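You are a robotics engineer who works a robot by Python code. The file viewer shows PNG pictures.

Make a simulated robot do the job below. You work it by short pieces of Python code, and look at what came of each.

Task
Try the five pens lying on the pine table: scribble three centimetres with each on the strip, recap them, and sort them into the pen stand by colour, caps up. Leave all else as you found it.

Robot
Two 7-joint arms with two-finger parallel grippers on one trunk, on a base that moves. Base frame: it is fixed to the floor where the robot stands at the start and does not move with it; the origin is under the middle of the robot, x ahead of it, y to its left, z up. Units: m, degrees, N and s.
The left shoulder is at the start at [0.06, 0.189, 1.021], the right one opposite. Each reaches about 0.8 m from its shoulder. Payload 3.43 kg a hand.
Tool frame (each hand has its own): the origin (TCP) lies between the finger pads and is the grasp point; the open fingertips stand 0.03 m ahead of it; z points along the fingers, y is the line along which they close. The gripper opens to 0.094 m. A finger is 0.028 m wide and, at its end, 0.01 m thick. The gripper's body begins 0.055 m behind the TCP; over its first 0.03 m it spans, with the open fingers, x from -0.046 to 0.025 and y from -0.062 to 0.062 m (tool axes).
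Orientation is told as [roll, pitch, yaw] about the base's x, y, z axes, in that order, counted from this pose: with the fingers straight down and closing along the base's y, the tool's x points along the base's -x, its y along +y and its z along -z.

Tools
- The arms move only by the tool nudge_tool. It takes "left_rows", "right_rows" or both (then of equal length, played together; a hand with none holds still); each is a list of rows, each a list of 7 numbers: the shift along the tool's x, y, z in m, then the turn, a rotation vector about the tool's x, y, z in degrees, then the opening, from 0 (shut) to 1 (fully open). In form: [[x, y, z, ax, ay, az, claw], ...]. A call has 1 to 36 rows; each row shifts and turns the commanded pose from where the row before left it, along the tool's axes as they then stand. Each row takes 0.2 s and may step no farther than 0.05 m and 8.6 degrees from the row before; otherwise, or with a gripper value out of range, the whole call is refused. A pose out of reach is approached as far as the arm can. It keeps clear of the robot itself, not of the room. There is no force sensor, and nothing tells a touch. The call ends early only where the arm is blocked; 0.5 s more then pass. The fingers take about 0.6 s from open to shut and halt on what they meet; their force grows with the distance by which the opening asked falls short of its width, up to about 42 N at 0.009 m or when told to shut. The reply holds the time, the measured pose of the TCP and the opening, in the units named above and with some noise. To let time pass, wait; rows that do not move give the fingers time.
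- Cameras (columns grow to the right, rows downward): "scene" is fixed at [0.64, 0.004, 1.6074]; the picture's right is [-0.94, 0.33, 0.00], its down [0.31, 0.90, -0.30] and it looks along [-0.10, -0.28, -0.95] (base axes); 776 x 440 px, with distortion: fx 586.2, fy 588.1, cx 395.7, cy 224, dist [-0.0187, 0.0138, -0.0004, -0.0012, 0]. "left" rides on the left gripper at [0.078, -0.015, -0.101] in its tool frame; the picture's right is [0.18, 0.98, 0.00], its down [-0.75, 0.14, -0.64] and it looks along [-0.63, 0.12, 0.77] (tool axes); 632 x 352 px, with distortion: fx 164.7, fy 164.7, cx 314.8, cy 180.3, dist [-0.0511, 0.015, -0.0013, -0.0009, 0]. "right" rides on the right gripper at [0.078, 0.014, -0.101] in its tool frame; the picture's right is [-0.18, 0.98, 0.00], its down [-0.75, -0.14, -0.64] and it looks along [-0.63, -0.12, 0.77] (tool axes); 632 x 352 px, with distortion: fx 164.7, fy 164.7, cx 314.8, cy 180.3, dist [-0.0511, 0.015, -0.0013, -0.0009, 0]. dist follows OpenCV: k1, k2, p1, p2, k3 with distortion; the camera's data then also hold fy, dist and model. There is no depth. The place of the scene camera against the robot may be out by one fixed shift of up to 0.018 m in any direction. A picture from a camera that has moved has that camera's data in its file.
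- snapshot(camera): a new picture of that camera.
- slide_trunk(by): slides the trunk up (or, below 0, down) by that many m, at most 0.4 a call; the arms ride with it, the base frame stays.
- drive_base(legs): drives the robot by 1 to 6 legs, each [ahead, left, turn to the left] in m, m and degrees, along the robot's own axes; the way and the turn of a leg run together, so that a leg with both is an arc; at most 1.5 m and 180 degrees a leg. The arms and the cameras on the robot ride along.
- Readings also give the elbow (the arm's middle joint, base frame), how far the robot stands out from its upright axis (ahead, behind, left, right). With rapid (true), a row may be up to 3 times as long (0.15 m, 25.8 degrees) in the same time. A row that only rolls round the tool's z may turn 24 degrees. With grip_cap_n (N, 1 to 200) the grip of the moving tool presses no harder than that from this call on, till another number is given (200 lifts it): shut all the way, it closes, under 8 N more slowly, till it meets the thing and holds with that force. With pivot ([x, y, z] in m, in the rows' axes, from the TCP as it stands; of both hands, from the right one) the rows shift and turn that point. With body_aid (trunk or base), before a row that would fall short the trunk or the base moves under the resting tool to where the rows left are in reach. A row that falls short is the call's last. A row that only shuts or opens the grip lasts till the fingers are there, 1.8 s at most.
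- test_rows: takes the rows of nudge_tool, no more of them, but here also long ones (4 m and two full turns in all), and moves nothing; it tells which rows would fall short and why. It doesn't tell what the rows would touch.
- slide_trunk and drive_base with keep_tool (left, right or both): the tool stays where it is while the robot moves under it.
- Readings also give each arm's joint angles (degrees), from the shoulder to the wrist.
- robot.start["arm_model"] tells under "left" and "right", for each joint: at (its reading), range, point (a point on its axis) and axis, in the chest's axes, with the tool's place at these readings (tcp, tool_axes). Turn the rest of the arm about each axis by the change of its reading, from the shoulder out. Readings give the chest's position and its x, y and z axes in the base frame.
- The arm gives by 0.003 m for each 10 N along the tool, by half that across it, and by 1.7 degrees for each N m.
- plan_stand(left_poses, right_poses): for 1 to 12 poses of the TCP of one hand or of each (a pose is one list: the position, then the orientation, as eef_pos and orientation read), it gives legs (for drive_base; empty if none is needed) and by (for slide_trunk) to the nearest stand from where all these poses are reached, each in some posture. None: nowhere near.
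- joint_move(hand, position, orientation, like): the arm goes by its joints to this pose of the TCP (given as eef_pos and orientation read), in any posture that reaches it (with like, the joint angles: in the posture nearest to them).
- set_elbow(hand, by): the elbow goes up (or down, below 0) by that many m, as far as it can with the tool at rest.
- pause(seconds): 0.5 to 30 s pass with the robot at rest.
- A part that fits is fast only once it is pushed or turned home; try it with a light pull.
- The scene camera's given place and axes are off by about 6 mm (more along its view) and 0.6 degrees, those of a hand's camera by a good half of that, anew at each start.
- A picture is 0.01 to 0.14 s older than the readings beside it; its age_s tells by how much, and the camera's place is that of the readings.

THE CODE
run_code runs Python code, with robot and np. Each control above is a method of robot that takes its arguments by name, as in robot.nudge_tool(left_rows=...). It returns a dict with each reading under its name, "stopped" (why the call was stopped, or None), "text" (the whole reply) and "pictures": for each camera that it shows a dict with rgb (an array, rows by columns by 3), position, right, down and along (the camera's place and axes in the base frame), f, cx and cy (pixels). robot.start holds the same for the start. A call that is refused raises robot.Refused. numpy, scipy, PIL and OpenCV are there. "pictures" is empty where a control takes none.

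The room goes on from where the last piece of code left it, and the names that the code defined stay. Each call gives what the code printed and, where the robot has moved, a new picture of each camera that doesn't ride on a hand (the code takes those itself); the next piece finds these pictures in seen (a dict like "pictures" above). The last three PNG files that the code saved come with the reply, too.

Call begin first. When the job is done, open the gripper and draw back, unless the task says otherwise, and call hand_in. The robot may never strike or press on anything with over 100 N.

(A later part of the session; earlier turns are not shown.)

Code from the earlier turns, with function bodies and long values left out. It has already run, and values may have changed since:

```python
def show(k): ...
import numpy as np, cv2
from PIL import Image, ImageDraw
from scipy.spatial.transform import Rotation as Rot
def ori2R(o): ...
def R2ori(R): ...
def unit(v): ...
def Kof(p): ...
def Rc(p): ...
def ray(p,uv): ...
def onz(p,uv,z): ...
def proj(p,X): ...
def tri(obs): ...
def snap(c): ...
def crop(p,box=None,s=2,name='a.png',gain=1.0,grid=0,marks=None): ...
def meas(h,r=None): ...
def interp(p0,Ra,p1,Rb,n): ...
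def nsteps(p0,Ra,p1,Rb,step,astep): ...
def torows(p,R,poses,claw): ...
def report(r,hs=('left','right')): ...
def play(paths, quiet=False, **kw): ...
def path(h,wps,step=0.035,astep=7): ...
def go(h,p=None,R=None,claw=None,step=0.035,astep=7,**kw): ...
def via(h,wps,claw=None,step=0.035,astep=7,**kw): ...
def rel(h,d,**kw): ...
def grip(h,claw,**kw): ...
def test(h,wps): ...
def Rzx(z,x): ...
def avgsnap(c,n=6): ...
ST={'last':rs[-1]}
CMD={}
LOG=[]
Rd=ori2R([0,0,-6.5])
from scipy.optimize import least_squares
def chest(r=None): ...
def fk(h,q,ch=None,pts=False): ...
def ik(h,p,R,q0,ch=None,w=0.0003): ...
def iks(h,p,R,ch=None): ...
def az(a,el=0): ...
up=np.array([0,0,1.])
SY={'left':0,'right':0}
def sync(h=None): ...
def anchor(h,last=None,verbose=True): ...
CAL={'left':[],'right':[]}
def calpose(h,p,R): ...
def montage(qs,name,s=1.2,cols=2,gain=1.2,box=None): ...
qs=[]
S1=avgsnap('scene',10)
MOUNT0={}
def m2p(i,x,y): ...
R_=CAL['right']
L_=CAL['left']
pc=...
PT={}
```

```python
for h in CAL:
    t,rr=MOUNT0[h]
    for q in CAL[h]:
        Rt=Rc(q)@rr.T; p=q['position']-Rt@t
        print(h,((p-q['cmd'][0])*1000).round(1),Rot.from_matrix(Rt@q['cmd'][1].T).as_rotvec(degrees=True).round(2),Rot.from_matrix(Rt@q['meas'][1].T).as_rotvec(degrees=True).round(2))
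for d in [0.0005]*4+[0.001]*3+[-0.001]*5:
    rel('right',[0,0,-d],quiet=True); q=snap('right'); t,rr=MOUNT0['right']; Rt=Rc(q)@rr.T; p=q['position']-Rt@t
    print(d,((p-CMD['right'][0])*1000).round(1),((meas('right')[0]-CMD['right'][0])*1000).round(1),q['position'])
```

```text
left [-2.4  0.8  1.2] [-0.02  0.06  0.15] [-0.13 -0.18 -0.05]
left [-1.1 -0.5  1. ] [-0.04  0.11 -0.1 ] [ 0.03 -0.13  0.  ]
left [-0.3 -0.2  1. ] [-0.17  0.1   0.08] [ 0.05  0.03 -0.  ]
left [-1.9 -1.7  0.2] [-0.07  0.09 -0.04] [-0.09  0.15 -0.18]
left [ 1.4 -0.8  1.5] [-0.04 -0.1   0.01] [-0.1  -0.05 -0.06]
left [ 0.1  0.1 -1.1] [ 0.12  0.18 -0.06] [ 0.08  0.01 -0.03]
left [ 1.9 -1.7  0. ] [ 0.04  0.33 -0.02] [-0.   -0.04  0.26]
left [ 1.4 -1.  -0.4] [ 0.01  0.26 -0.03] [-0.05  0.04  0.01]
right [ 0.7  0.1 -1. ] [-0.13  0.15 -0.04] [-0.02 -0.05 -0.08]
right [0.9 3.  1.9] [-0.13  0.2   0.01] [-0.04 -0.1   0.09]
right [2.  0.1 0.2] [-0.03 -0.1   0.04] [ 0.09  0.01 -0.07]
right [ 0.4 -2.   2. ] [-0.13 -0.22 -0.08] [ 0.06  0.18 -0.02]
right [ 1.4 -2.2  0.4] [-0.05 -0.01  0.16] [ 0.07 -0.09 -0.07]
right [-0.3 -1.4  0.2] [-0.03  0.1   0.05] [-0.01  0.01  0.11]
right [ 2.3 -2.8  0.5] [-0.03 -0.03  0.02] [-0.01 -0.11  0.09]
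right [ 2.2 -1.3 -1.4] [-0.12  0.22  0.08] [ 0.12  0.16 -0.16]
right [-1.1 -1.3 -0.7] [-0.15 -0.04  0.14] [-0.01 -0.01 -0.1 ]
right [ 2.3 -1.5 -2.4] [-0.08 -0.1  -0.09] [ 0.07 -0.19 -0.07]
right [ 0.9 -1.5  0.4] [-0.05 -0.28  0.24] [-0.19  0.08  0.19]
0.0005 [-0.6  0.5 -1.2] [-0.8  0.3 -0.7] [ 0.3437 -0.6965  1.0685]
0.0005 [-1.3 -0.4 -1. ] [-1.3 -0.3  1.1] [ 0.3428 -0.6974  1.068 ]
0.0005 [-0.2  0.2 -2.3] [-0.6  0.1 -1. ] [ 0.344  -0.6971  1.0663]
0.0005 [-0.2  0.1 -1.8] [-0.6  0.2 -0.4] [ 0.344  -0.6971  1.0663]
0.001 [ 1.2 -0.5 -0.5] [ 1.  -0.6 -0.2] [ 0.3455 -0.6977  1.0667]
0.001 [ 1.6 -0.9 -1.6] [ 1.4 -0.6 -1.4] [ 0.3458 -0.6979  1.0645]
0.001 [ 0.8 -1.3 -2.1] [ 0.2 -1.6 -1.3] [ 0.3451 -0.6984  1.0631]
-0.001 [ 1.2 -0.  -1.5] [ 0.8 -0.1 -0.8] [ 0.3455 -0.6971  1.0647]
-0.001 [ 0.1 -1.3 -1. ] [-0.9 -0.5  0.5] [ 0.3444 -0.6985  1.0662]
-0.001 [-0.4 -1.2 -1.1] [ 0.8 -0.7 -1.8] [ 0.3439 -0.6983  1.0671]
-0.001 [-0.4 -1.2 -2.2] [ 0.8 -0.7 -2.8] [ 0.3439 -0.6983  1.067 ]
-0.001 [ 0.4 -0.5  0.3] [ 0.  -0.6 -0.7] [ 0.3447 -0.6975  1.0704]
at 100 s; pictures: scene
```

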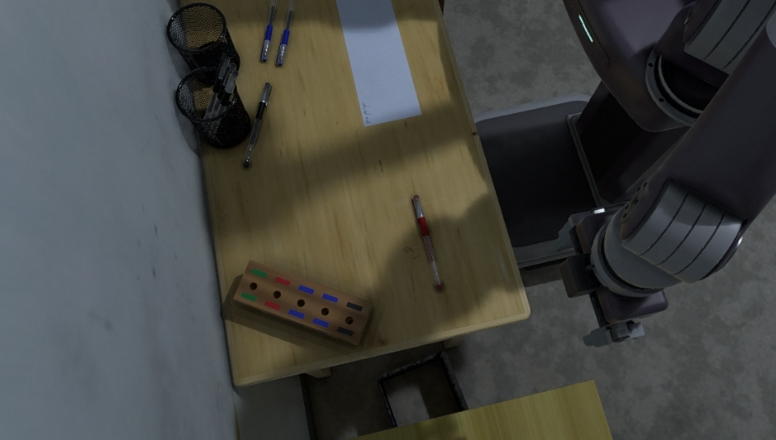

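```python
from scipy.ndimage import map_coordinates, gaussian_filter
def samp(im,uv): uv=np.atleast_2d(uv); return map_coordinates(im,[uv[:,1],uv[:,0]],order=1,mode='nearest')
def undist(p,uv):
    return cv2.undistortPointsIter(np.array(uv,float).reshape(-1,1,2),Kof(p),np.array(p['dist'],float),None,None,(3,100,1e-9)).reshape(-1,2)
def redist(p,n):
    uv,_=cv2.projectPoints(np.array([[[n[0],n[1],1.]]]),np.zeros(3),np.zeros(3),Kof(p),np.array(p['dist'],float)); return uv.ravel()
nb={'P1':('P2','P3'),'P2':('P1','P4'),'P3':('P1','P4'),'P4':('P2','P3')}
def refine_corner(p,uv,k):
    a=p['rgb'].astype(float); ch=(a[...,2]-0.5*(a[...,0]+a[...,1])); lum=a.mean(2)
    uv=np.array(uv,float); lines=[]
    for o in nb[k]:
        d=unit(proj(p,PT[k]+0.02*unit(PT[o]-PT[k]))-proj(p,PT[k])); n=np.array([-d[1],d[0]]); pts=[]
        for s in np.arange(5,22,1.):
            ts=np.arange(-4,4.01,0.25); P=uv+d*s+ts[:,None]*n
            if P.min()<0 or P[:,0].max()>a.shape[1]-1 or P[:,1].max()>a.shape[0]-1: continue
            v=samp(ch,P); lo,hi=v[:3].mean(),v[-3:].mean()
            if abs(lo-hi)<15: continue
            f=np.clip((v-lo)/(hi-lo),0,1); pts.append(uv+d*s+n*(4.125-f.sum()*0.25))
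        if len(pts)<5: return uv
        N=undist(p,pts); vx,vy,x0,y0=cv2.fitLine((N*1000).astype(np.float32),cv2.DIST_L1,0,0.001,0.001).ravel()
        lines.append(np.cross([x0/1000,y0/1000,1],[vx,vy,0]))
    x=np.cross(*lines); return redist(p,x[:2]/x[2])
OBS=[]
for k,o in pc.items():
    for p,uv in o:
        r_=refine_corner(p,uv,k); print(k,np.round(r_-uv,1),end=' '); OBS.append((k,p,r_ if np.linalg.norm(r_-uv)<2.5 else np.array(uv)))
def blob(p,uv,rad):
    g=p['rgb'].astype(float)[...,0]; uv=np.array(uv,float)
    for it in range(6):
        y,x=np.mgrid[int(uv[1])-rad-2:int(uv[1])+rad+3,int(uv[0])-rad-2:int(uv[0])+rad+3]
        v=g[np.clip(y,0,g.shape[0]-1),np.clip(x,0,g.shape[1]-1)]; r=np.hypot(x-uv[0],y-uv[1])
        bg=np.percentile(v[(r>rad-1)&(r<rad+1)],35); lo=v[r<rad].min()
        w=np.clip((bg-0.25*(bg-lo)-v)/(0.35*(bg-lo)),0,1)*(r<rad); uv=np.array([(w*x).sum(),(w*y).sum()])/w.sum()
    return uv
ho={'hg':[(S1,(253,285.7)),(R_[9],m2p(2,283,555)),(L_[1],m2p(1,1087,143)),(L_[2],m2p(2,392,591)),(L_[3],m2p(3,1065,521)),(L_[4],m2p(0,687,73))],
'hr':[(S1,(276.7,294)),(R_[9],m2p(2,319,547)),(L_[1],m2p(1,1107,128)),(L_[2],m2p(2,387,568)),(L_[3],m2p(3,1097,533))],
'hb1':[(S1,(300.5,302.5)),(R_[9],m2p(2,357,538)),(L_[1],m2p(1,1136,107)),(L_[2],m2p(2,381,537)),(L_[3],m2p(3,1131,545)),(L_[0],m2p(0,342,180))],
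'hb2':[(S1,(324.7,311)),(R_[9],m2p(2,397,528)),(L_[1],m2p(1,1174,80)),(L_[2],m2p(2,373,494)),(L_[3],m2p(3,1167,558)),(L_[0],m2p(0,358,169))],
'hk':[(S1,(349,319.8)),(R_[9],m2p(2,440,519)),(L_[1],m2p(1,1226,43)),(L_[3],m2p(3,1204,573)),(L_[0],m2p(0,378,155))]}
print()
for k,o in ho.items():
    PT[k],e=tri(o)
    for p,uv in o:
        rad=int(p['f']*0.0055/np.linalg.norm(PT[k]-p['position'])+3)
        r_=blob(p,uv,rad); print(k,np.round(r_-uv,1),end=' '); OBS.append((k,p,r_ if np.linalg.norm(r_-uv)<1.5 else np.array(uv)))
def bundle():
    views=[];
    for k,p,uv in OBS:
        if p is not S1 and not any(p is v for v in views): views.append(p)
    keys=list(PT); 
    def unpack(x):
        M={h:(MOUNT0[h][0]+x[i*6:i*6+3],Rot.from_rotvec(x[i*6+3:i*6+6]).as_matrix()@MOUNT0[h][1]) for i,h in enumerate(['left','right'])}
        Sp=S1['position']+x[12:15]; SR=Rot.from_rotvec(x[15:18]).as_matrix()@Rot.from_matrix(Rc(S1)).as_matrix()
        P={k:PT[k]+x[18+3*i:21+3*i] for i,k in enumerate(keys)}
        return M,(Sp,SR),P,x[18+3*len(keys):].reshape(-1,6)
    def f(x):
        M,S,P,V=unpack(x); res=[]; cams={}
        for i,v in enumerate(views):
            p=0.5*(v['cmd'][0]+v['meas'][0])+V[i,:3]; R=Rot.from_rotvec(V[i,3:]).as_matrix()@v['meas'][1]; t,rr=M[v['cam']]
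            cams[id(v)]=(p+R@t,R@rr)
        cams[id(S1)]=S
        for k,p,uv in OBS:
            c,R=cams[id(p)]; q=dict(p,position=c,right=R[:,0],down=R[:,1],along=R[:,2]); res+=list((proj(q,P[k])-uv)/0.35)
        res+=list((V[:,:3]/0.0008).ravel())+list((V[:,3:]/np.radians(0.1)).ravel())
        res+=list(x[0:3]/0.003)+list(x[6:9]/0.003)+list(x[3:6]/0.007)+list(x[9:12]/0.007)+list(x[12:15]/0.012)+list(x[15:18]/0.012)
        res+=[(P[k][2]-P['P1'][2])/0.0002 for k in('P2','P3','P4')]+[(P[k][2]-P['hg'][2])/0.0002 for k in('hr','hb1','hb2','hk')]
        return np.array(res)
    s=least_squares(f,np.zeros(18+3*len(keys)+6*len(views)),loss='soft_l1',x_scale=0.001)
    M,S,P,V=unpack(s.x); print('\nrms px',np.sqrt(np.mean(s.fun[:2*len(OBS)]**2))*0.35,'max',np.abs(s.fun[:2*len(OBS)]).max()*.35)
    sd=np.sqrt(np.diag(np.linalg.inv(s.jac.T@s.jac)))
    print('x',s.x[:18].reshape(3,6)*[1000,1000,1000,57.3,57.3,57.3]);print('sd',sd[:18].reshape(3,6)*[1000,1000,1000,57.3,57.3,57.3]); print(sd[18:].round(4)[:27].reshape(-1,3)[[0,4]])
    print('V',V.std(0)*[1000,1000,1000,57.3,57.3,57.3])
    return M,S,P
MOUNT,SCN,PW=bundle()
for k in PW: print(k,PW[k])
print(np.linalg.norm(PW['P1']-PW['P2']),np.linalg.norm(PW['P3']-PW['P4']),np.linalg.norm(PW['P1']-PW['P3']),np.linalg.norm(PW['hg']-PW['hk'])/4)
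```

```text
P1 [0.6 0.1] P1 [ 0.3 -1.2] P1 [-0.1  0.8] P1 [0.9 0.1] P1 [ 0.1 -0.3] P1 [-0.1 -0.5] P1 [ 1.  -0.1] P1 [-0.7 -0.7] P1 [ 0.4 -0.7] P1 [ 0.5 -0.7] P2 [-0.1  1. ] P2 [-1.5  1.2] P2 [ 0.1 -0.1] P2 [0.6 0.4] P2 [ 2.8 -0.2] P2 [1.1 0. ] P2 [0.1 1.1] P2 [-0.2 -0.3] P2 [-0.2  0.9] P2 [-0.4  0.2] P3 [-0.6  0.7] P3 [-0.6 -0.8] P3 [-0.4  0.8] P3 [-0.7 -0.1] P3 [-3.2 -0.2] P4 [0.3 1. ] P4 [0.9 0.5] P4 [-0.7  0.6] P4 [-0.2  1.3] P4 [-0.6  1.1] P4 [0.3 0.3] 
hg [-0.1  0.1] hg [0.2 0.8] hg [7.3 6. ] hg [ 0.6 -1.3] hg [0.  0.8] hg [0.2 0.3] hr [-0.1  0.2] hr [0.7 1.3] hr [1.2 0.1] hr [1.1 0.5] hr [0.3 0.5] hb1 [0.  0.1] hb1 [ 0.3 -0.2] hb1 [0.9 0.3] hb1 [0.7 0.6] hb1 [1.  0.9] hb1 [4.3 3.7] hb2 [-0.   0.1] hb2 [0.9 0.2] hb2 [-0.1  0.3] hb2 [0.1 0.8] hb2 [0.6 0.9] hb2 [ 1.  -0.3] hk [0.  0.2] hk [0.9 0.2] hk [0.3 0. ] hk [1.  0.3] hk [ 0.5 -0.2] 
rms px 0.27404109416061617 max 1.5223447946673332
x [[-0.6454  2.7681  0.1789  0.0102 -0.0414  0.1674]
 [ 0.9842  1.6316 -7.1197 -0.2905 -0.2363 -0.043 ]
 [ 5.2828 -7.3249 -6.6847 -0.0305 -0.1764  0.2972]]
sd [[1.0088 0.7981 1.4443 0.1693 0.2354 0.1319]
 [1.1844 1.0937 1.6124 0.1948 0.2621 0.1319]
 [6.1166 6.0121 5.1931 0.4432 0.4174 0.1501]]
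[[0.0005 0.0005 0.0018]
 [0.0013 0.0006 0.0017]]
V [0.5407 0.3401 0.288  0.0161 0.0198 0.0329]
P1 [ 0.4619 -0.4172  0.7472]
P2 [ 0.5566 -0.4267  0.7471]
P3 [ 0.4314 -0.7137  0.7472]
P4 [ 0.5211 -0.7416  0.7472]
hg [ 0.7847 -0.2211  0.7916]
hr [ 0.7566 -0.1989  0.7917]
hb1 [ 0.728  -0.1768  0.7916]
hb2 [ 0.6998 -0.1549  0.7916]
hk [ 0.6716 -0.1324  0.7916]
0.0951633835697582 0.09397963589047584 0.2980405758417209 0.035932518717323385
at 100 s; pictures: none, as the robot has not moved
```

```python
lib5=r'''
def fix(q,pose=None):
    q=dict(q)
    if q['cam']=='scene': c,R=SCN
    else:
        p,Rt=pose if pose is not None else (0.6*q['cmd'][0]+0.4*q['meas'][0], q['meas'][1])
        t,rr=MOUNT[q['cam']]; c,R=p+Rt@t,Rt@rr; q['tcp']=(p,Rt)
    q.update(position=c,right=R[:,0],down=R[:,1],along=R[:,2]); return q
def look(c,n=6,wait=True):
    if wait: ST['last']=robot.pause(seconds=0.5)
    return fix(avgsnap(c,n))
def toolcam(q): return fix(q,(np.zeros(3),np.eye(3)))
'''
open('lib5.py','w').write(lib5); exec(lib5)
PT=dict(PW); ZT=0.7472
Rp=Rzx(-up,az(-96.5))
go('right',[0.51,-0.38,0.86],Rp,claw=0.25)
go('right',[0.51,-0.38,0.786])
def paperfit(q,keys=('P1','P2')):
    uv=[refine_corner(q,proj(q,PW[k]),k) for k in keys]; uv=[refine_corner(q,u,k) for u,k in zip(uv,keys)]
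    def f(d):
        qq=dict(q,position=q['position']+d); return np.concatenate([proj(qq,PW[k])-u for k,u in zip(keys,uv)])
    s=least_squares(f,np.zeros(3),x_scale=0.001); return q['tcp'][0]+s.x, np.abs(s.fun).max()
for z in np.arange(0.785,0.7765,-0.001):
    go('right',[0.51,-0.38,z],quiet=True); q=look('right'); p,e=paperfit(q)
    print(round(z,4),meas('right')[0],p,round(e,2))
crop(q,None,2.4,'a.png',1.2,20)
```

```text
R [ 0.5103 -0.3783  0.8574] [0.0, 0.2, 83.6] w 0.0239 err mm [ 0.3  1.7 -2.6] deg [-0.2  0.   0.1] J [-38.5, 32.6, 31.5, 81.4, -0.3, 34.5, -50.9]
R [ 0.5099 -0.3787  0.7855] [-0.1, 0.0, 83.5] w 0.0239 err mm [-0.1  1.3 -0.5] deg [-0.  -0.1 -0. ] J [-38.5, 42.4, 34.0, 76.2, -0.1, 27.1, -51.0]
0.785 [ 0.511  -0.3799  0.7847] [ 0.5097 -0.3791  0.785 ] 0.01
0.784 [ 0.5103 -0.3798  0.7844] [ 0.509  -0.38    0.7844] 0.11
0.783 [ 0.5114 -0.3804  0.7819] [ 0.5097 -0.3804  0.7834] 0.1
0.782 [ 0.5118 -0.3804  0.7801] [ 0.5097 -0.3807  0.7817] 0.01
0.781 [ 0.5118 -0.3804  0.7801] [ 0.5096 -0.3807  0.7817] 0.01
0.78 [ 0.5104 -0.3799  0.7795] [ 0.5093 -0.3805  0.7805] 0.04
0.779 [ 0.5107 -0.3806  0.7781] [ 0.5094 -0.3808  0.7788] 0.06
0.778 [ 0.509  -0.3801  0.7769] [ 0.5089 -0.3808  0.7781] 0.08
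0.777 [ 0.51   -0.3794  0.7758] [ 0.5091 -0.3798  0.7766] 0.04
at 114 s; pictures: scene, a.png
```

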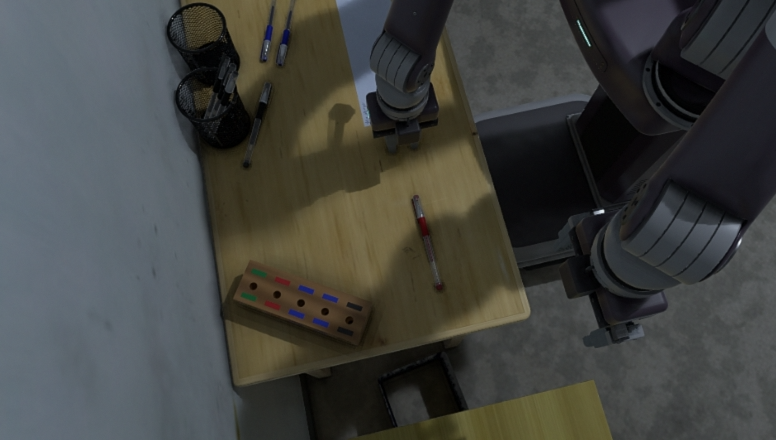

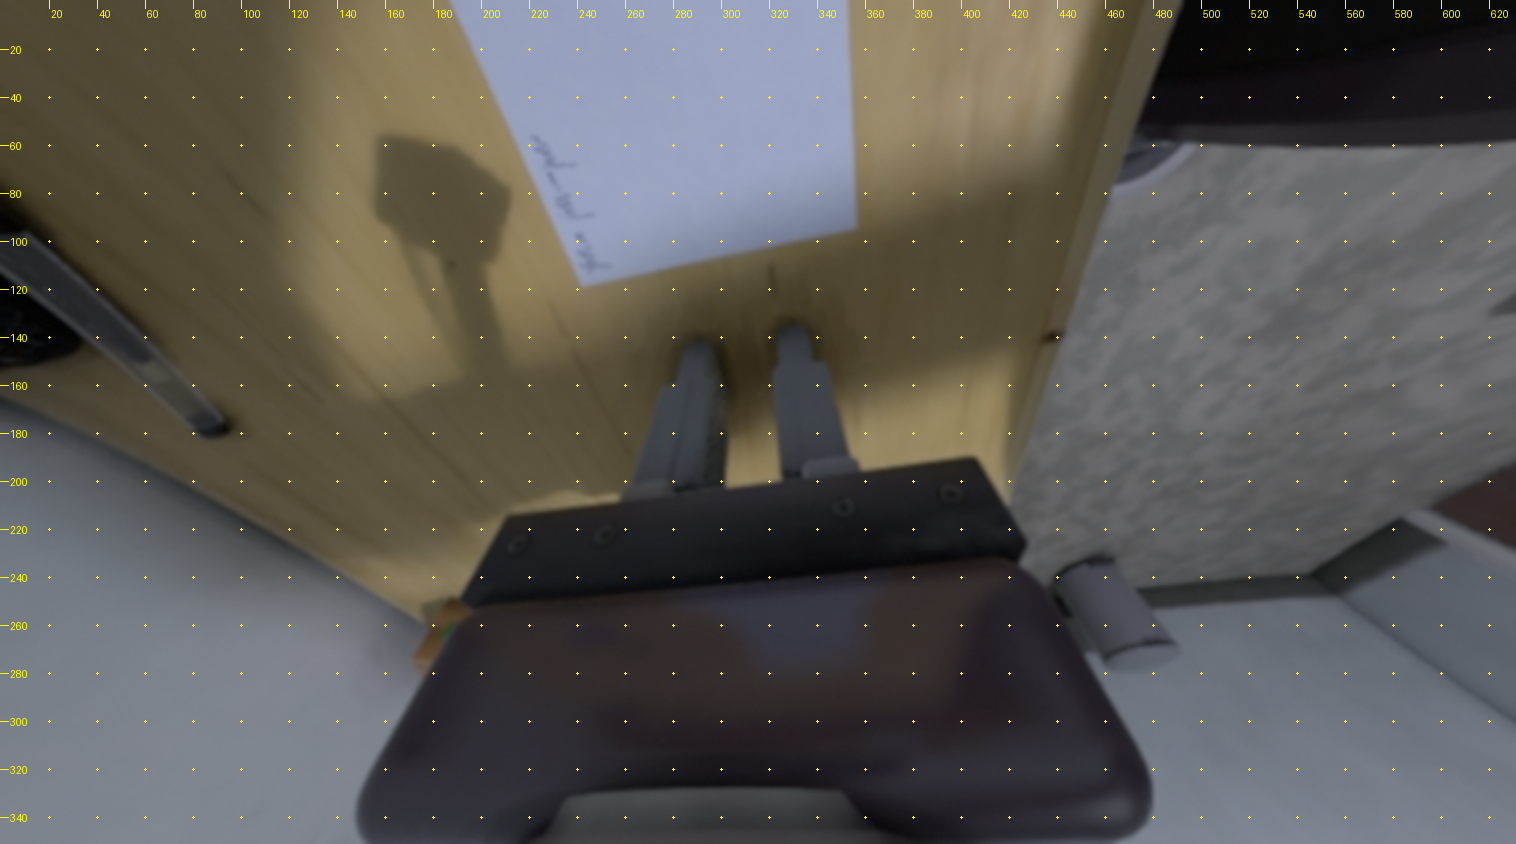

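```python
for z in np.arange(0.776,0.7695,-0.001):
    go('right',[0.51,-0.38,z],quiet=True); q=look('right'); p,e=paperfit(q)
    print(round(z,4),meas('right')[0],p,round(e,2),ST['last']['right_orientation'],ST['last']['right_joint angles'],ST['last']['chest position'])
    if p[2]-z>0.0018: break
crop(q,(220,80,400,220),6,'a.png',1.4,10)
go('right',[0.51,-0.38,0.80])
```

```text
0.776 [ 0.5108 -0.3812  0.7754] [ 0.5093 -0.381   0.7763] 0.11 [-0.1, -0.1, 83.4] [-38.1, 43.8, 34.3, 75.5, 0.0, 26.1, -51.4] [0.111, -0.4108, 1.0943]
0.775 [ 0.5108 -0.3814  0.7753] [ 0.5093 -0.3813  0.7762] 0.03 [-0.1, 0.0, 83.5] [-38.1, 43.9, 34.3, 75.5, 0.0, 26.2, -51.3] [0.1109, -0.4111, 1.0942]
0.774 [ 0.5106 -0.3813  0.7753] [ 0.5091 -0.3813  0.7763] 0.0 [-0.1, 0.0, 83.5] [-38.2, 43.8, 34.3, 75.5, -0.2, 26.1, -51.1] [0.1124, -0.4132, 1.0943]
R [ 0.509  -0.3822  0.7993] [-0.2, 0.0, 83.5] w 0.024 err mm [-1.  -2.2 -0.7] deg [-0.  -0.2  0. ] J [-38.1, 39.9, 34.0, 78.0, -0.1, 27.9, -51.3]
at 118 s; pictures: scene, a.png
```

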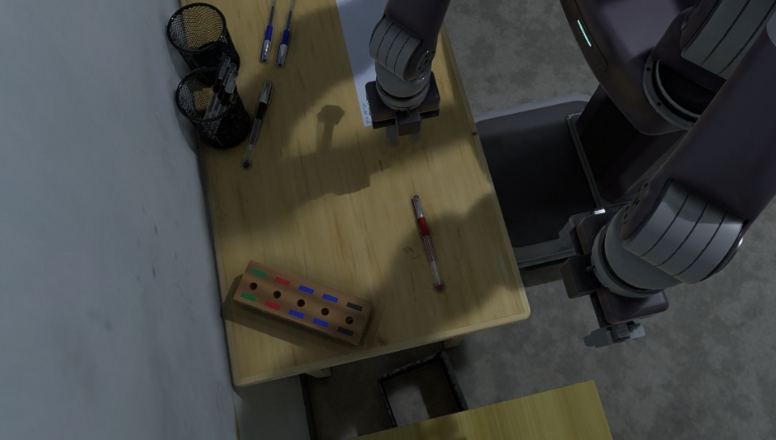

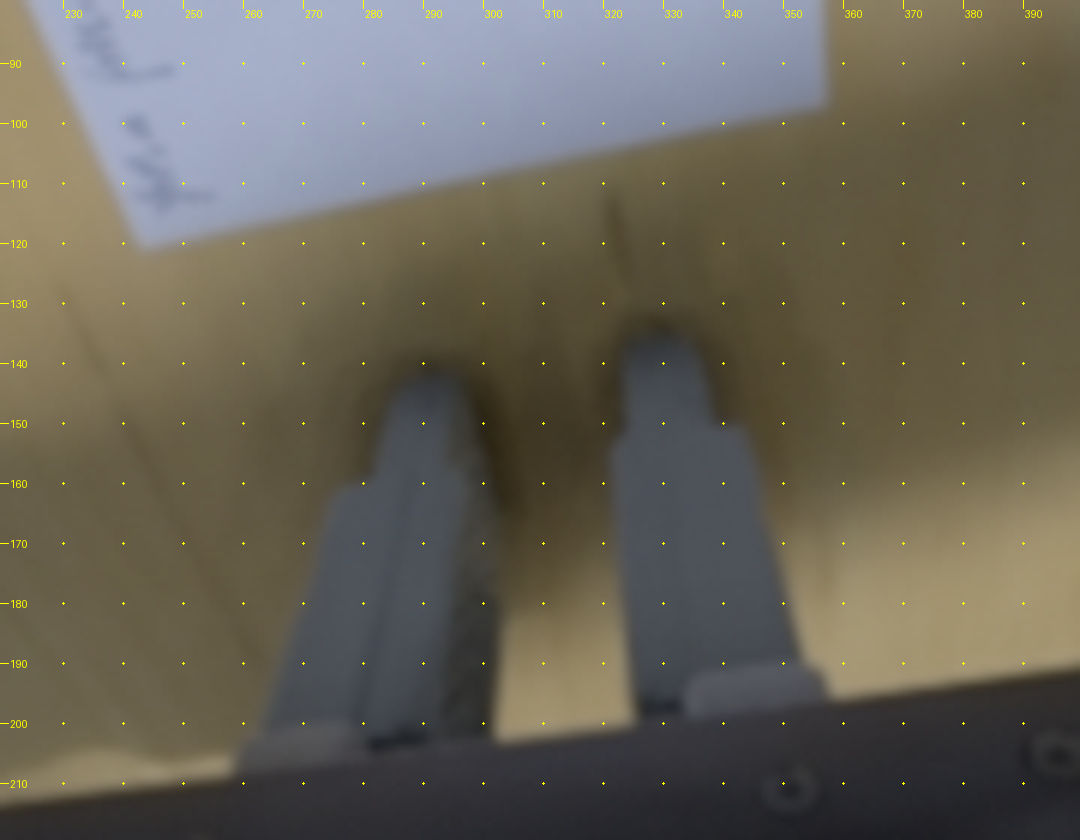

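```python
P0=np.array([0.51,-0.38,0.80])
def chk(tag):
    q=look('right'); q=fix(q,CMD['right']); p,e=paperfit(q); print(tag,((p-CMD['right'][0])*1000).round(1),round(e,2),((meas('right')[0]-CMD['right'][0])*1000).round(1))
chk('start')
for i in range(3):
    grip('right',0.25,quiet=True); chk('zero')
for d in [(0,0,0.05),(0.04,0,0.0),(-0.04,0,0),(0,0.04,0),(0,-0.04,0),(0,0,0.05)]:
    go('right',P0+d,quiet=True); go('right',P0,quiet=True); chk(str(d))
for i in range(2):
    go('right',[0.5,-0.5,0.95],Rzx(az(45,-20),-up),quiet=True); go('right',P0+[0,0,0.04],Rp,quiet=True); go('right',P0,quiet=True); chk('far')
for i in range(6):
    rel('right',[0,0,-0.0005],quiet=True); chk('small')
```

```text
start [-1.2 -2.2  1. ] 0.05 [ 0.2 -2.3  0.5]
zero [-1.1 -2.3  1.1] 0.04 [ 0.3 -2.3  0.5]
zero [-1.1 -2.2  1.1] 0.05 [ 0.3 -2.2  0.5]
zero [-1.1 -2.3  1.1] 0.03 [ 0.3 -2.2  0.5]
(0, 0, 0.05) [ 0.3 -0.6  0.7] 0.06 [ 0.6 -0.2  0.9]
(0.04, 0, 0.0) [ 0.1 -0.6 -0.6] 0.03 [ 1.7  0.3 -1. ]
(-0.04, 0, 0) [-0.7  0.9 -1.9] 0.07 [-0.5  0.5 -2.8]
(0, 0.04, 0) [-1.3 -2.2 -0.7] 0.0 [-0.2 -1.7 -1.9]
(0, -0.04, 0) [ 0.2 -0.9  0.7] 0.02 [ 0.3  0.2 -1.3]
(0, 0, 0.05) [ 0.5 -0.7  1.2] 0.02 [ 1.  -0.5  0.6]
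R [ 0.5021 -0.4905  0.9384] [-4.6, -64.6, 51.7] w 0.024 err mm [  2.1   9.5 -11.6] deg [-5.2  2.3  2.4] J [-1.3, -18.9, 87.3, 93.8, 120.0, 54.6, -165.2]
time: 136.1
left_eef_pos: [0.4194, -0.05, 1.0003]
left_orientation: [0.0, -0.1, -6.3]
left_grip_width: 0.0942
left_joint angles: [44.5, -8.9, 36.5, 108.6, 0.2, 43.7, -44.8]
left_elbow: [0.2518, -0.1807, 1.3769]
right_eef_pos: [0.5021, -0.4905, 0.9384]
right_orientation: [-4.6, -64.6, 51.7]
right_grip_width: 0.024
right_joint angles: [-1.3, -18.9, 87.3, 93.8, 120.0, 54.6, -165.2]
right_elbow: [0.258, -0.6192, 1.2742]
right hand out of reach, approached as far as the arm can: row 12 (row 12: joint 2, 6 at its end (1 is at the shoulder); short by 0.015 m and 6.0 degrees)
right joints allow a turn about the tool's z of: [340.0, 0.0]
trunk travel left (down, up): [-0.667, 0.323]
robot x, y, heading: [0.1123, -0.4163, -6.2]
stands out: [0.435, 0.244, 0.456, 0.255]
chest position: [0.1113, -0.4128, 1.0957]
chest axes: [[0.9945, -0.1049, -0.0006], [0.1049, 0.9945, -0.0007], [0.0006, 0.0006, 1.0]]
Traceback (most recent call last):
  File "code20", line 11, in <module>
    go('right',[0.5,-0.5,0.95],Rzx(az(45,-20),-up),quiet=True); go('right',P0+[0,0,0.04],Rp,quiet=True); go('right',P0,quiet=True); chk('far')
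    ~~^^^^^^^^^^^^^^^^^^^^^^^^^^^^^^^^^^^^^^^^^^^^^^^^^^^^^^^^
RuntimeError: move stopped or fell short
at 136 s; pictures: scene
```

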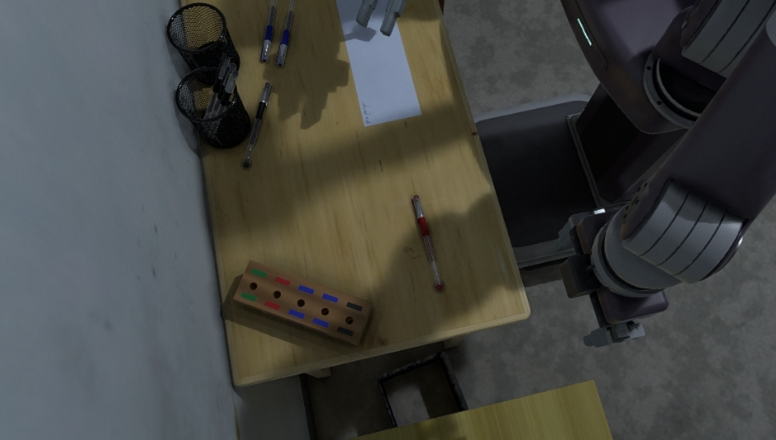

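```python
lib6=r'''
def J(h): return np.array(ST['last'][h+'_joint angles'],float)
def jplan(h,p,R,like):
    q,e=ik(h,np.array(p,float),R,like); q0=J(h); P=[]
    for s in np.linspace(0,1,9):
        a,A=fk(h,q0+(q-q0)*s); P.append(np.r_[a,a+A@[0.1,0,-0.1]])
    P=np.array(P); print('jplan',q.round(0),'e',round(e,4),'tcp min',P[:,:3].min(0).round(3),'max',P[:,:3].max(0).round(3),'cam min z',P[:,5].min().round(3))
    return q
def jgo(h,p,R,like,quiet=False):
    q=jplan(h,p,R,like)
    r=robot.joint_move(hand=h,position=[float(x) for x in p],orientation=[float(x) for x in R2ori(R)],like=[float(x) for x in q]); ST['last']=r
    CMD[h]=[np.array(p,float),R.copy()]; SY[h]=len(LOG)
    if not quiet: report(r,[h])
    if r['stopped'] or np.linalg.norm(meas(h)[0]-CMD[h][0])>0.008: print(r['text']); sync(h); raise RuntimeError('joint move failed')
    return r
'''
open('lib6.py','w').write(lib6); exec(lib6)
jgo('right',[0.50,-0.45,0.92],Rp,[-30,30,30,90,0,30,-60])
go('right',P0+[0,0,0.04],quiet=True); go('right',P0,quiet=True); chk('far')
for d in [(0,0,0.02),(0.02,0,0.0),(-0.02,0,0),(0,0.02,0),(0,-0.02,0),(0,0,0.02)]:
    go('right',P0+d,quiet=True); go('right',P0,quiet=True,step=0.003); chk(str(d))
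for ax in range(3):
  for sg in (1,-1):
    for i in range(5):
        d=np.zeros(3); d[ax]=0.0006*sg
        rel('right',d,quiet=True); chk('small %d %d'%(ax,sg))
```

```text
jplan [-30.  22.  25.  98.   0.  35. -60.] e 0.0 tcp min [ 0.433 -0.49   0.913] max [ 0.501 -0.429  0.938] cam min z 0.891
R [ 0.4983 -0.4498  0.919 ] [0.2, -0.3, 83.4] w 0.024 err mm [-1.7  0.2 -1. ] deg [ 0.3  0.2 -0.1] J [-30.1, 17.6, 34.7, 91.7, 0.4, 36.0, -59.7]
far [-3.1 -0.3  0.5] 0.12 [-1.6 -0.1  0.2]
(0, 0, 0.02) [-0.5  0.   0.8] 0.15 [ 1.   0.9 -0.1]
(0.02, 0, 0.0) [-1.4 -0.4  0.4] 0.1 [-1.3  0.  -0.2]
(-0.02, 0, 0) [-1.  -0.8 -0.6] 0.15 [ 0.5 -1.1 -1.1]
(0, 0.02, 0) [-1.2 -0.1  0.5] 0.02 [-0.1  0.7  0.2]
(0, -0.02, 0) [-2.4  0.6 -0.4] 0.03 [-1.9  1.4 -2.1]
(0, 0, 0.02) [-0.5  0.6 -0.4] 0.02 [ 0.3  1.  -0.5]
small 0 1 [-0.7  0.4 -0.3] 0.05 [ 0.1 -0.3 -1.1]
small 0 1 [-1.2  0.4 -0.1] 0.0 [-0.5 -0.2 -1. ]
small 0 1 [-0.8 -0.1  0.1] 0.04 [ 0.7 -0.4 -1.8]
small 0 1 [-1.3 -0.1 -0. ] 0.04 [ 0.1 -0.3 -1.8]
small 0 1 [-1.1  0.5  0.2] 0.04 [-0.5  1.  -1. ]
small 0 -1 [-1.3 -0.3  0.3] 0.06 [-1.5  0.4 -0.2]
small 0 -1 [-1.5 -0.1  0.5] 0.01 [-0.1  0.4 -0.4]
small 0 -1 [-1.4 -0.1  0.8] 0.06 [ 0.1  0.2 -1.3]
small 0 -1 [-1.6  0.1 -0.3] 0.04 [ 0.1 -0.5  0.4]
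small 0 -1 [-1.5  0.2 -0.1] 0.07 [ 0.3 -0.5  0.5]
small 1 1 [-1.5 -0.4 -0.1] 0.08 [ 0.3 -1.1  0.5]
small 1 1 [-1.6  0.  -1.1] 0.0 [-0.3 -0.2 -2.3]
small 1 1 [-1.6 -0.6 -1. ] 0.06 [-0.3 -0.8 -2.3]
small 1 1 [-0.7 -0.5 -0.9] 0.07 [-0.9  0.  -2.9]
small 1 1 [-0.2 -0.3 -0.7] 0.19 [ 1.4 -0.7 -1.4]
small 1 -1 [-0.2  0.3 -0.7] 0.23 [ 1.4 -0.1 -1.4]
small 1 -1 [-1.   0.  -0.7] 0.08 [-0.1 -0.6 -0.8]
small 1 -1 [-1.   0.6 -0.7] 0.02 [-0.1  0.  -0.8]
small 1 -1 [-1.7  0.4 -0.6] 0.02 [-0.6  0.7 -2.2]
small 1 -1 [-1.6 -0.2 -0.3] 0.1 [ 0.8 -0.1 -0.8]
small 2 1 [-1.6 -0.2 -0.9] 0.09 [ 0.8 -0.1 -1.4]
small 2 1 [-0.8  0.4 -1.3] 0.05 [ 0.5  0.9 -1.9]
small 2 1 [-0.7  0.3 -0.7] 0.05 [ 0.7 -0.3 -1. ]
small 2 1 [-0.8  0.3 -1.4] 0.02 [ 0.6 -0.2 -1.6]
small 2 1 [-0.7 -0.4 -1. ] 0.05 [ 0.9 -0.9 -1.7]
small 2 -1 [-0.7 -0.3 -0.4] 0.02 [ 0.9 -0.9 -1.1]
small 2 -1 [-1.2 -0.3 -0.7] 0.06 [ 0.9 -0.5 -0.9]
small 2 -1 [-1.3  0.7 -1.1] 0.06 [ 1.1  1.1 -0.6]
small 2 -1 [-2.2  0.9 -1.1] 0.06 [ 0.3  1.6 -1.5]
small 2 -1 [-2.1  0.9 -0.6] 0.02 [ 0.3  1.5 -0.9]
at 187 s; pictures: scene
```

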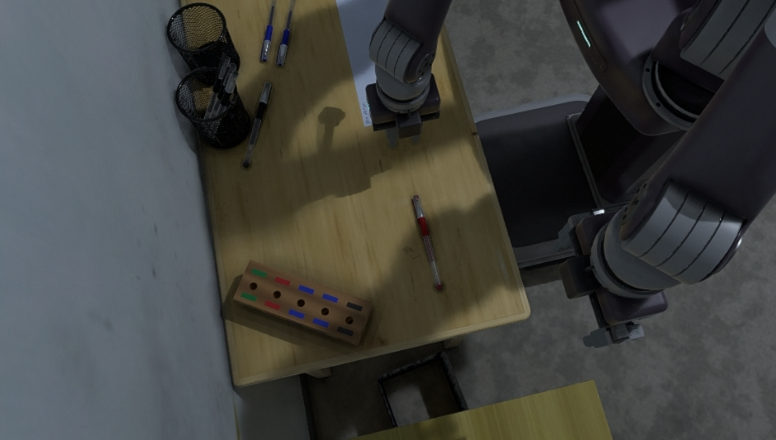

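```python
lib7=r'''
def rect(q,O,U,V,ur,vr,s=8,gain=1.3,name=None,tick=10,lines=()):
    # picture of the plane O+u*U+v*V (u,v in mm), s px per mm; u to the right, v down
    us=np.arange(ur[0],ur[1],1/s); vs=np.arange(vr[0],vr[1],1/s); uu,vv=np.meshgrid(us,vs)
    X=np.array(O)+uu[...,None]*np.array(U)/1000+vv[...,None]*np.array(V)/1000
    c=(X-q['position'])@Rc(q); x=c[...,0]/c[...,2]; y=c[...,1]/c[...,2]; k1,k2,p1,p2,k3=q['dist']; r2=x*x+y*y; f=1+k1*r2+k2*r2**2+k3*r2**3
    mx=(x*f+2*p1*x*y+p2*(r2+2*x*x))*q['f']+q['cx']; my=(y*f+p1*(r2+2*y*y)+2*p2*x*y)*q['fy']+q['cy']
    mx[c[...,2]<=0]=-100
    a=cv2.remap(q['rgb'].astype(np.float32),mx.astype(np.float32),my.astype(np.float32),cv2.INTER_CUBIC)
    if name=='raw': return a,us,vs
    I=Image.fromarray(np.clip(255*(np.clip(a,0,255)/255)**(1/gain),0,255).astype(np.uint8)); d=ImageDraw.Draw(I)
    for u in range(int(np.ceil(ur[0]/tick))*tick,int(ur[1]),tick):
        Xp=(u-ur[0])*s; d.line([Xp,0,Xp,6],fill=(255,255,0)); d.text((Xp+2,6),str(u),fill=(255,255,0))
        for v in range(int(np.ceil(vr[0]/tick))*tick,int(vr[1]),tick):
            Y=(v-vr[0])*s; d.point([(Xp,Y),(Xp+1,Y),(Xp,Y+1),(Xp-1,Y),(Xp,Y-1)],fill=(0,255,255) if v==0 or u==0 else (255,255,0))
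    for v in range(int(np.ceil(vr[0]/tick))*tick,int(vr[1]),tick):
        Y=(v-vr[0])*s; d.line([0,Y,6,Y],fill=(255,255,0)); d.text((8,Y-5),str(v),fill=(255,255,0))
    for l in lines: d.line([((u-ur[0])*s,(v-vr[0])*s) for u,v in l],fill=(0,255,0))
    if name: I.save(name)
    return I
def stack(ims,name,horizontal=False):
    if horizontal:
        M=Image.new('RGB',(sum(i.size[0]+4 for i in ims),max(i.size[1] for i in ims))); x=0
        for i in ims: M.paste(i,(x,0)); x+=i.size[0]+4
    else:
        M=Image.new('RGB',(max(i.size[0] for i in ims),sum(i.size[1]+4 for i in ims))); y=0
        for i in ims: M.paste(i,(0,y)); y+=i.size[1]+4
    M.save(name)
def penview(q,cap,d,**kw):
    # u: mm from the cap's end toward the tail; v: along cross(up,d)
    return rect(q,cap,-d,np.cross(up,d),(-15,165),(-18,18),**kw)
'''
open('lib7.py','w').write(lib7); exec(lib7)
S1['cam']='scene'; SC=fix(S1); ZT=0.7468; ZP=ZT+0.005
c=onz(SC,(415.5,194.5),ZP); t=onz(SC,(439.3,289.5),ZP); d=unit(c-t); print(c,t,np.linalg.norm(c-t),np.degrees(np.arctan2(d[1],d[0])))
Rp=Rzx(-up,d)
via('right',[([0.51,-0.38,0.83],None),(c-d*0.11+[0,0,0.065],Rp)],claw=0.6)
q=look('right')
stack([penview(SC,c,d),penview(q,c,d),penview(fix(CAL['right'][10]),c,d),penview(fix(CAL['left'][5]),c,d)],'a.png')
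crop(q,None,2.4,'b.png',1.2,20)
```

```text
[ 0.518  -0.2884  0.7518] [ 0.5343 -0.1378  0.7518] 0.1514300793083257 -96.17295896802729
R [ 0.5268 -0.1904  0.8166] [-0.2, -0.1, 84.0] w 0.056 err mm [ -3.1 -11.4  -0.2] deg [ 0.1 -0.2  0.2] J [-54.0, 75.5, 0.1, 48.8, -0.1, 55.2, -35.9]
time: 189.3
left_eef_pos: [0.4207, -0.0492, 1.0006]
left_orientation: [-0.1, -0.1, -6.3]
left_grip_width: 0.0942
left_joint angles: [44.3, -13.3, 44.5, 103.7, 0.1, 44.9, -44.6]
left_elbow: [0.2479, -0.1872, 1.3729]
right_eef_pos: [0.5268, -0.1904, 0.8166]
right_orientation: [-0.2, -0.1, 84.0]
right_grip_width: 0.056
right_joint angles: [-54.0, 75.5, 0.1, 48.8, -0.1, 55.2, -35.9]
right_elbow: [0.3606, -0.3723, 1.1501]
right hand out of reach, approached as far as the arm can: row 7 (row 7: joint 6 at its end (1 is at the shoulder); short by 0.013 m and 0.0 degrees)
right joints allow a turn about the tool's z of: [200.0, -130.0]
trunk travel left (down, up): [-0.666, 0.324]
robot x, y, heading: [0.1123, -0.4163, -6.2]
stands out: [0.441, 0.244, 0.457, 0.279]
chest position: [0.1119, -0.4113, 1.1012]
chest axes: [[0.9945, -0.1049, -0.001], [0.1049, 0.9945, -0.0018], [0.0012, 0.0017, 1.0]]
Traceback (most recent call last):
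  File "code22", line 38, in <module>
    via('right',[([0.51,-0.38,0.83],None),(c-d*0.11+[0,0,0.065],Rp)],claw=0.6)
    ~~~^^^^^^^^^^^^^^^^^^^^^^^^^^^^^^^^^^^^^^^^^^^^^^^^^^^^^^^^^^^^^^^^^^^^^^^
RuntimeError: move stopped or fell short
at 189 s; pictures: scene
```

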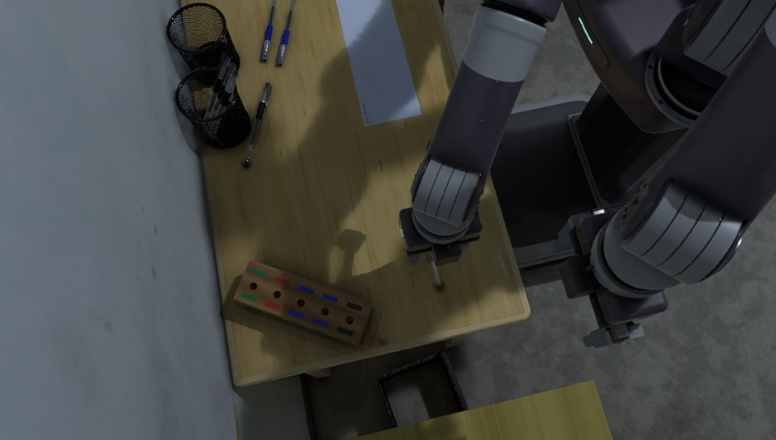

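```python
go('right',c-d*0.075+[0,0,0.052],Rp,step=0.01)
q=look('right')
stack([penview(SC,c,d),penview(q,c,d),penview(fix(CAL['right'][10]),c,d),penview(fix(CAL['left'][5]),c,d)],'a.png')
crop(q,None,2.4,'b.png',1.2,20)
```

```text
R [ 0.526  -0.2148  0.8033] [-0.2, -0.2, 83.6] w 0.056 err mm [-0.1 -1.  -0.5] deg [ 0.2 -0.2 -0.2] J [-52.3, 71.5, 3.7, 55.3, -0.1, 49.2, -37.2]
at 191 s; pictures: scene, a.png, b.png
```

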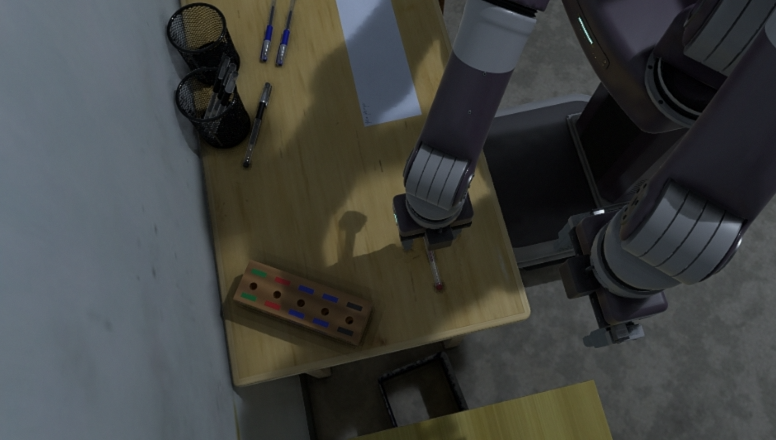

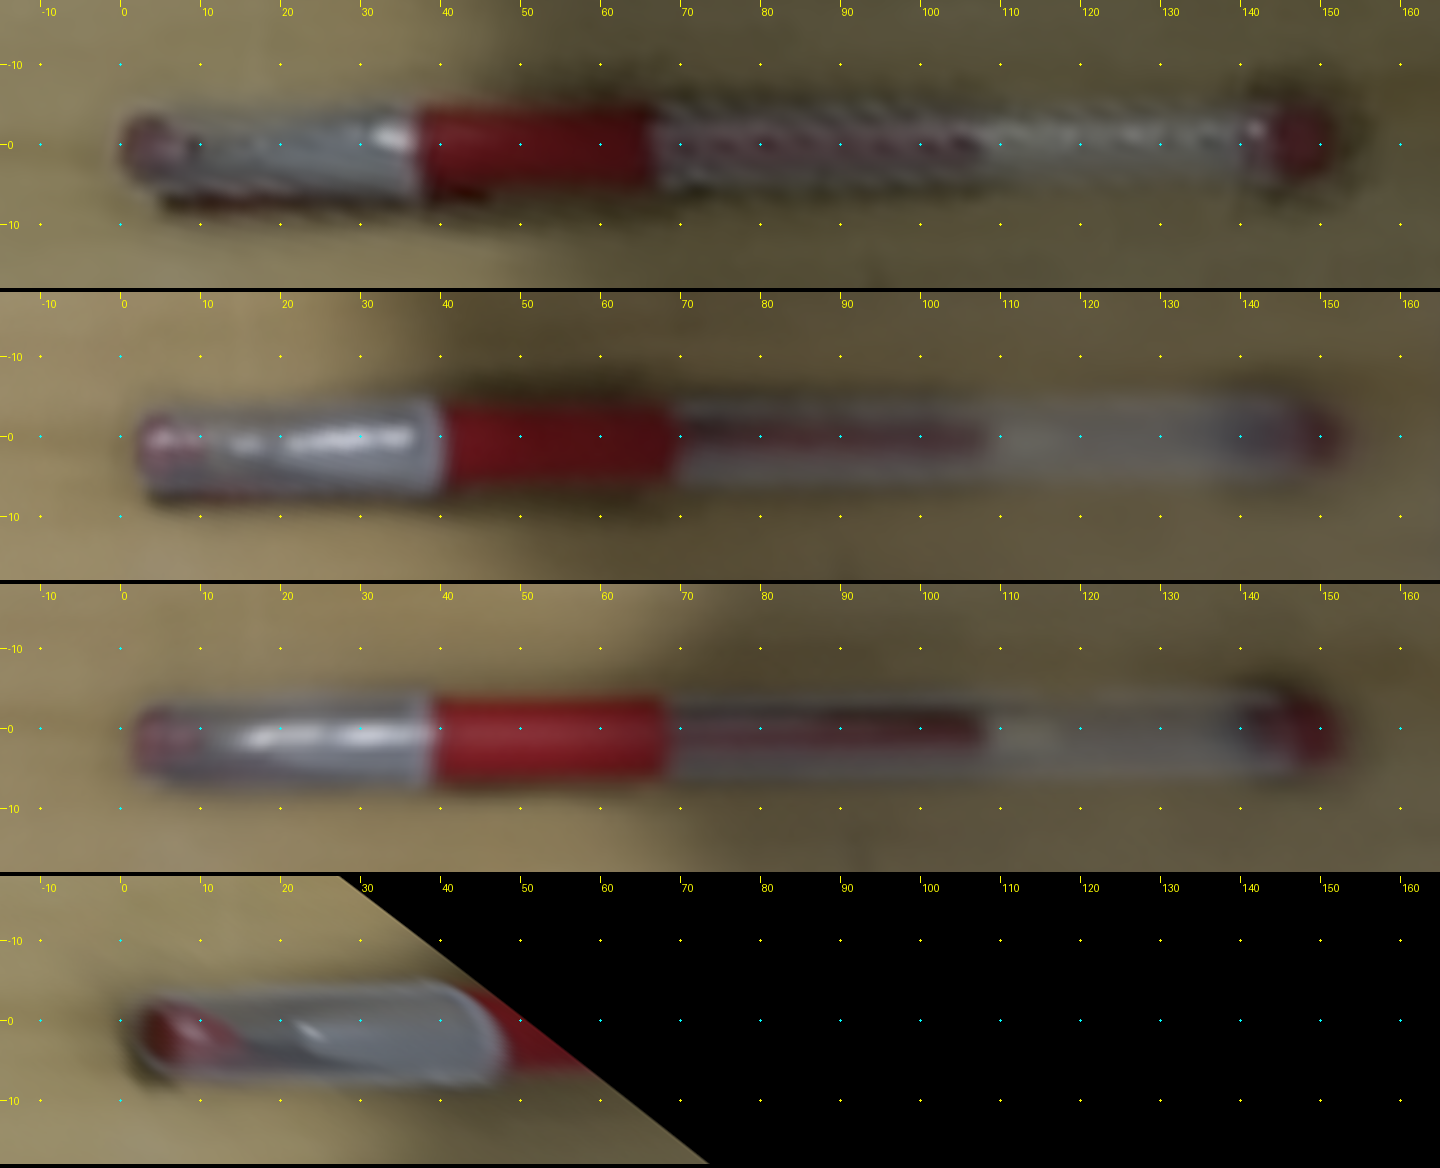

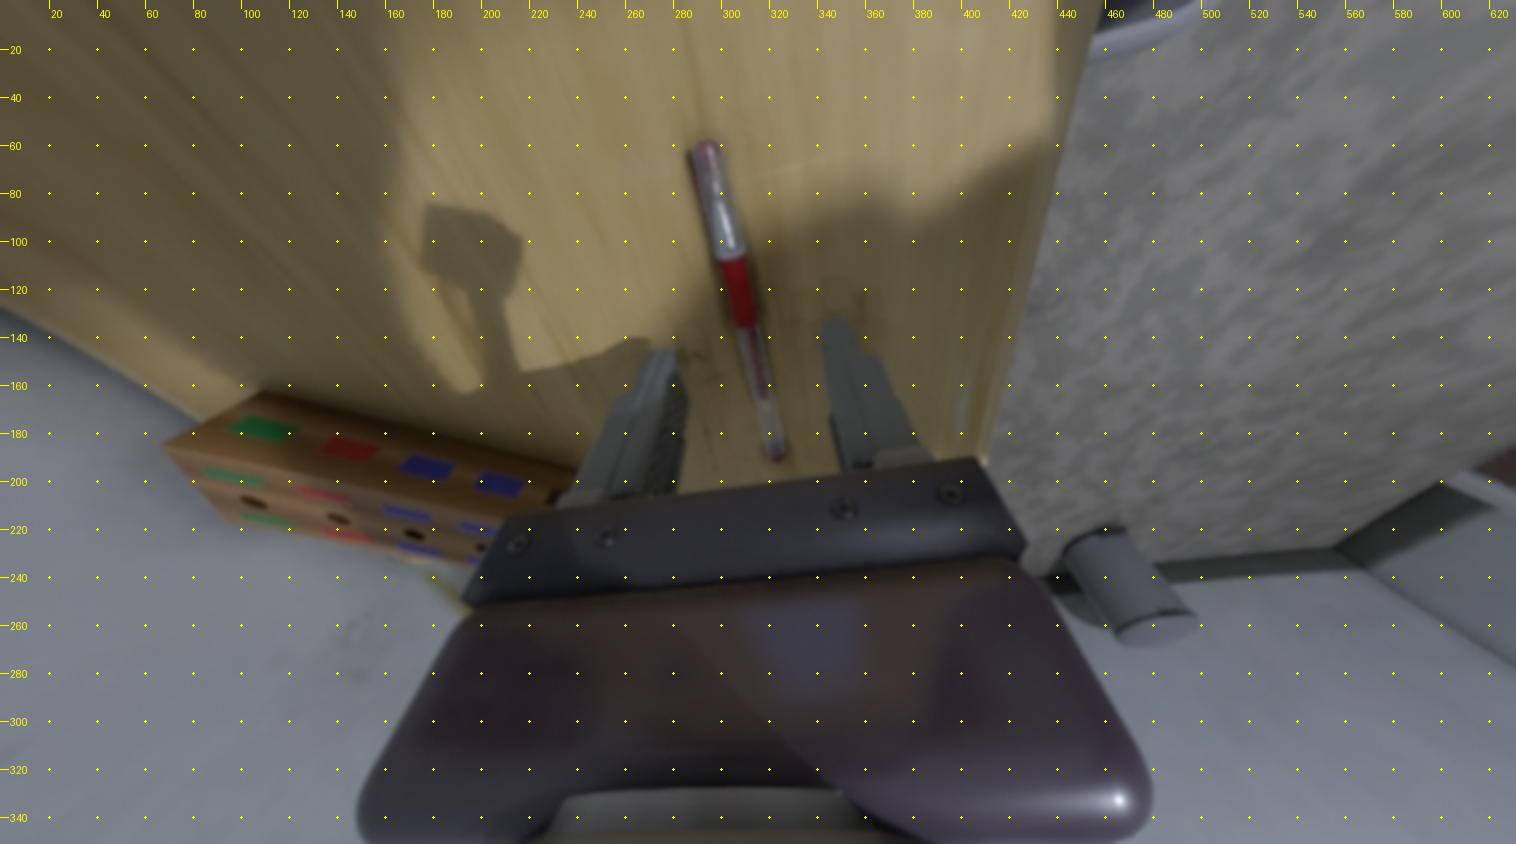

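```python
n=np.cross(up,d); c2=c-d*0.002+n*0.0014; t2=t+n*0.0003; d2=unit(c2-t2); Rp=Rzx(-up,d2)
g=c2-d2*0.061
go('right',[g[0],g[1],0.79],Rp,claw=0.3,step=0.01)
go('right',[g[0],g[1],0.7768],step=0.003)
qa=look('right')
grip('right',0.0,grip_cap_n=20)
grip('right',0.0,grip_cap_n=200)
qb=look('right')
rel('right',[0,0,0.03],step=0.008)
qc=look('right')
def toolview(q,z=0.0245,**kw): return rect(toolcam(q),[0,0,z],[1,0,0],[0,1,0],(-100,80),(-18,18),**kw)
stack([toolview(x) for x in (qa,qb,qc)],'a.png')
```

```text
R [ 0.5264 -0.2259  0.7881] [-0.2, -0.3, 83.9] w 0.0277 err mm [ 0.6 -0.1 -1.9] deg [ 0.3 -0.2 -0.3] J [-51.5, 70.0, 5.3, 58.0, 0.0, 46.3, -38.5]
R [ 0.526  -0.2257  0.7756] [-0.2, -0.2, 83.9] w 0.0277 err mm [ 0.2  0.1 -1.2] deg [ 0.2 -0.2 -0.3] J [-51.4, 72.1, 5.3, 56.4, -0.1, 45.9, -38.6]
R [ 0.526  -0.2256  0.7757] [-0.1, -0.2, 83.9] w 0.0093 err mm [ 0.2  0.2 -1.1] deg [ 0.2 -0.1 -0.3] J [-51.4, 72.2, 5.3, 56.3, 0.1, 46.0, -38.7]
R [ 0.5259 -0.2256  0.7757] [0.0, 0.1, 84.0] w 0.0093 err mm [ 0.1  0.2 -1.1] deg [-0.1  0.  -0.2] J [-51.4, 72.2, 5.2, 56.2, 0.1, 46.1, -38.7]
R [ 0.5248 -0.2276  0.8057] [0.0, 0.1, 84.0] w 0.0093 err mm [-1.  -1.8 -1.1] deg [-0.1  0.  -0.2] J [-51.4, 67.7, 5.4, 59.3, 0.1, 47.5, -38.7]
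at 198 s; pictures: scene, a.png
```

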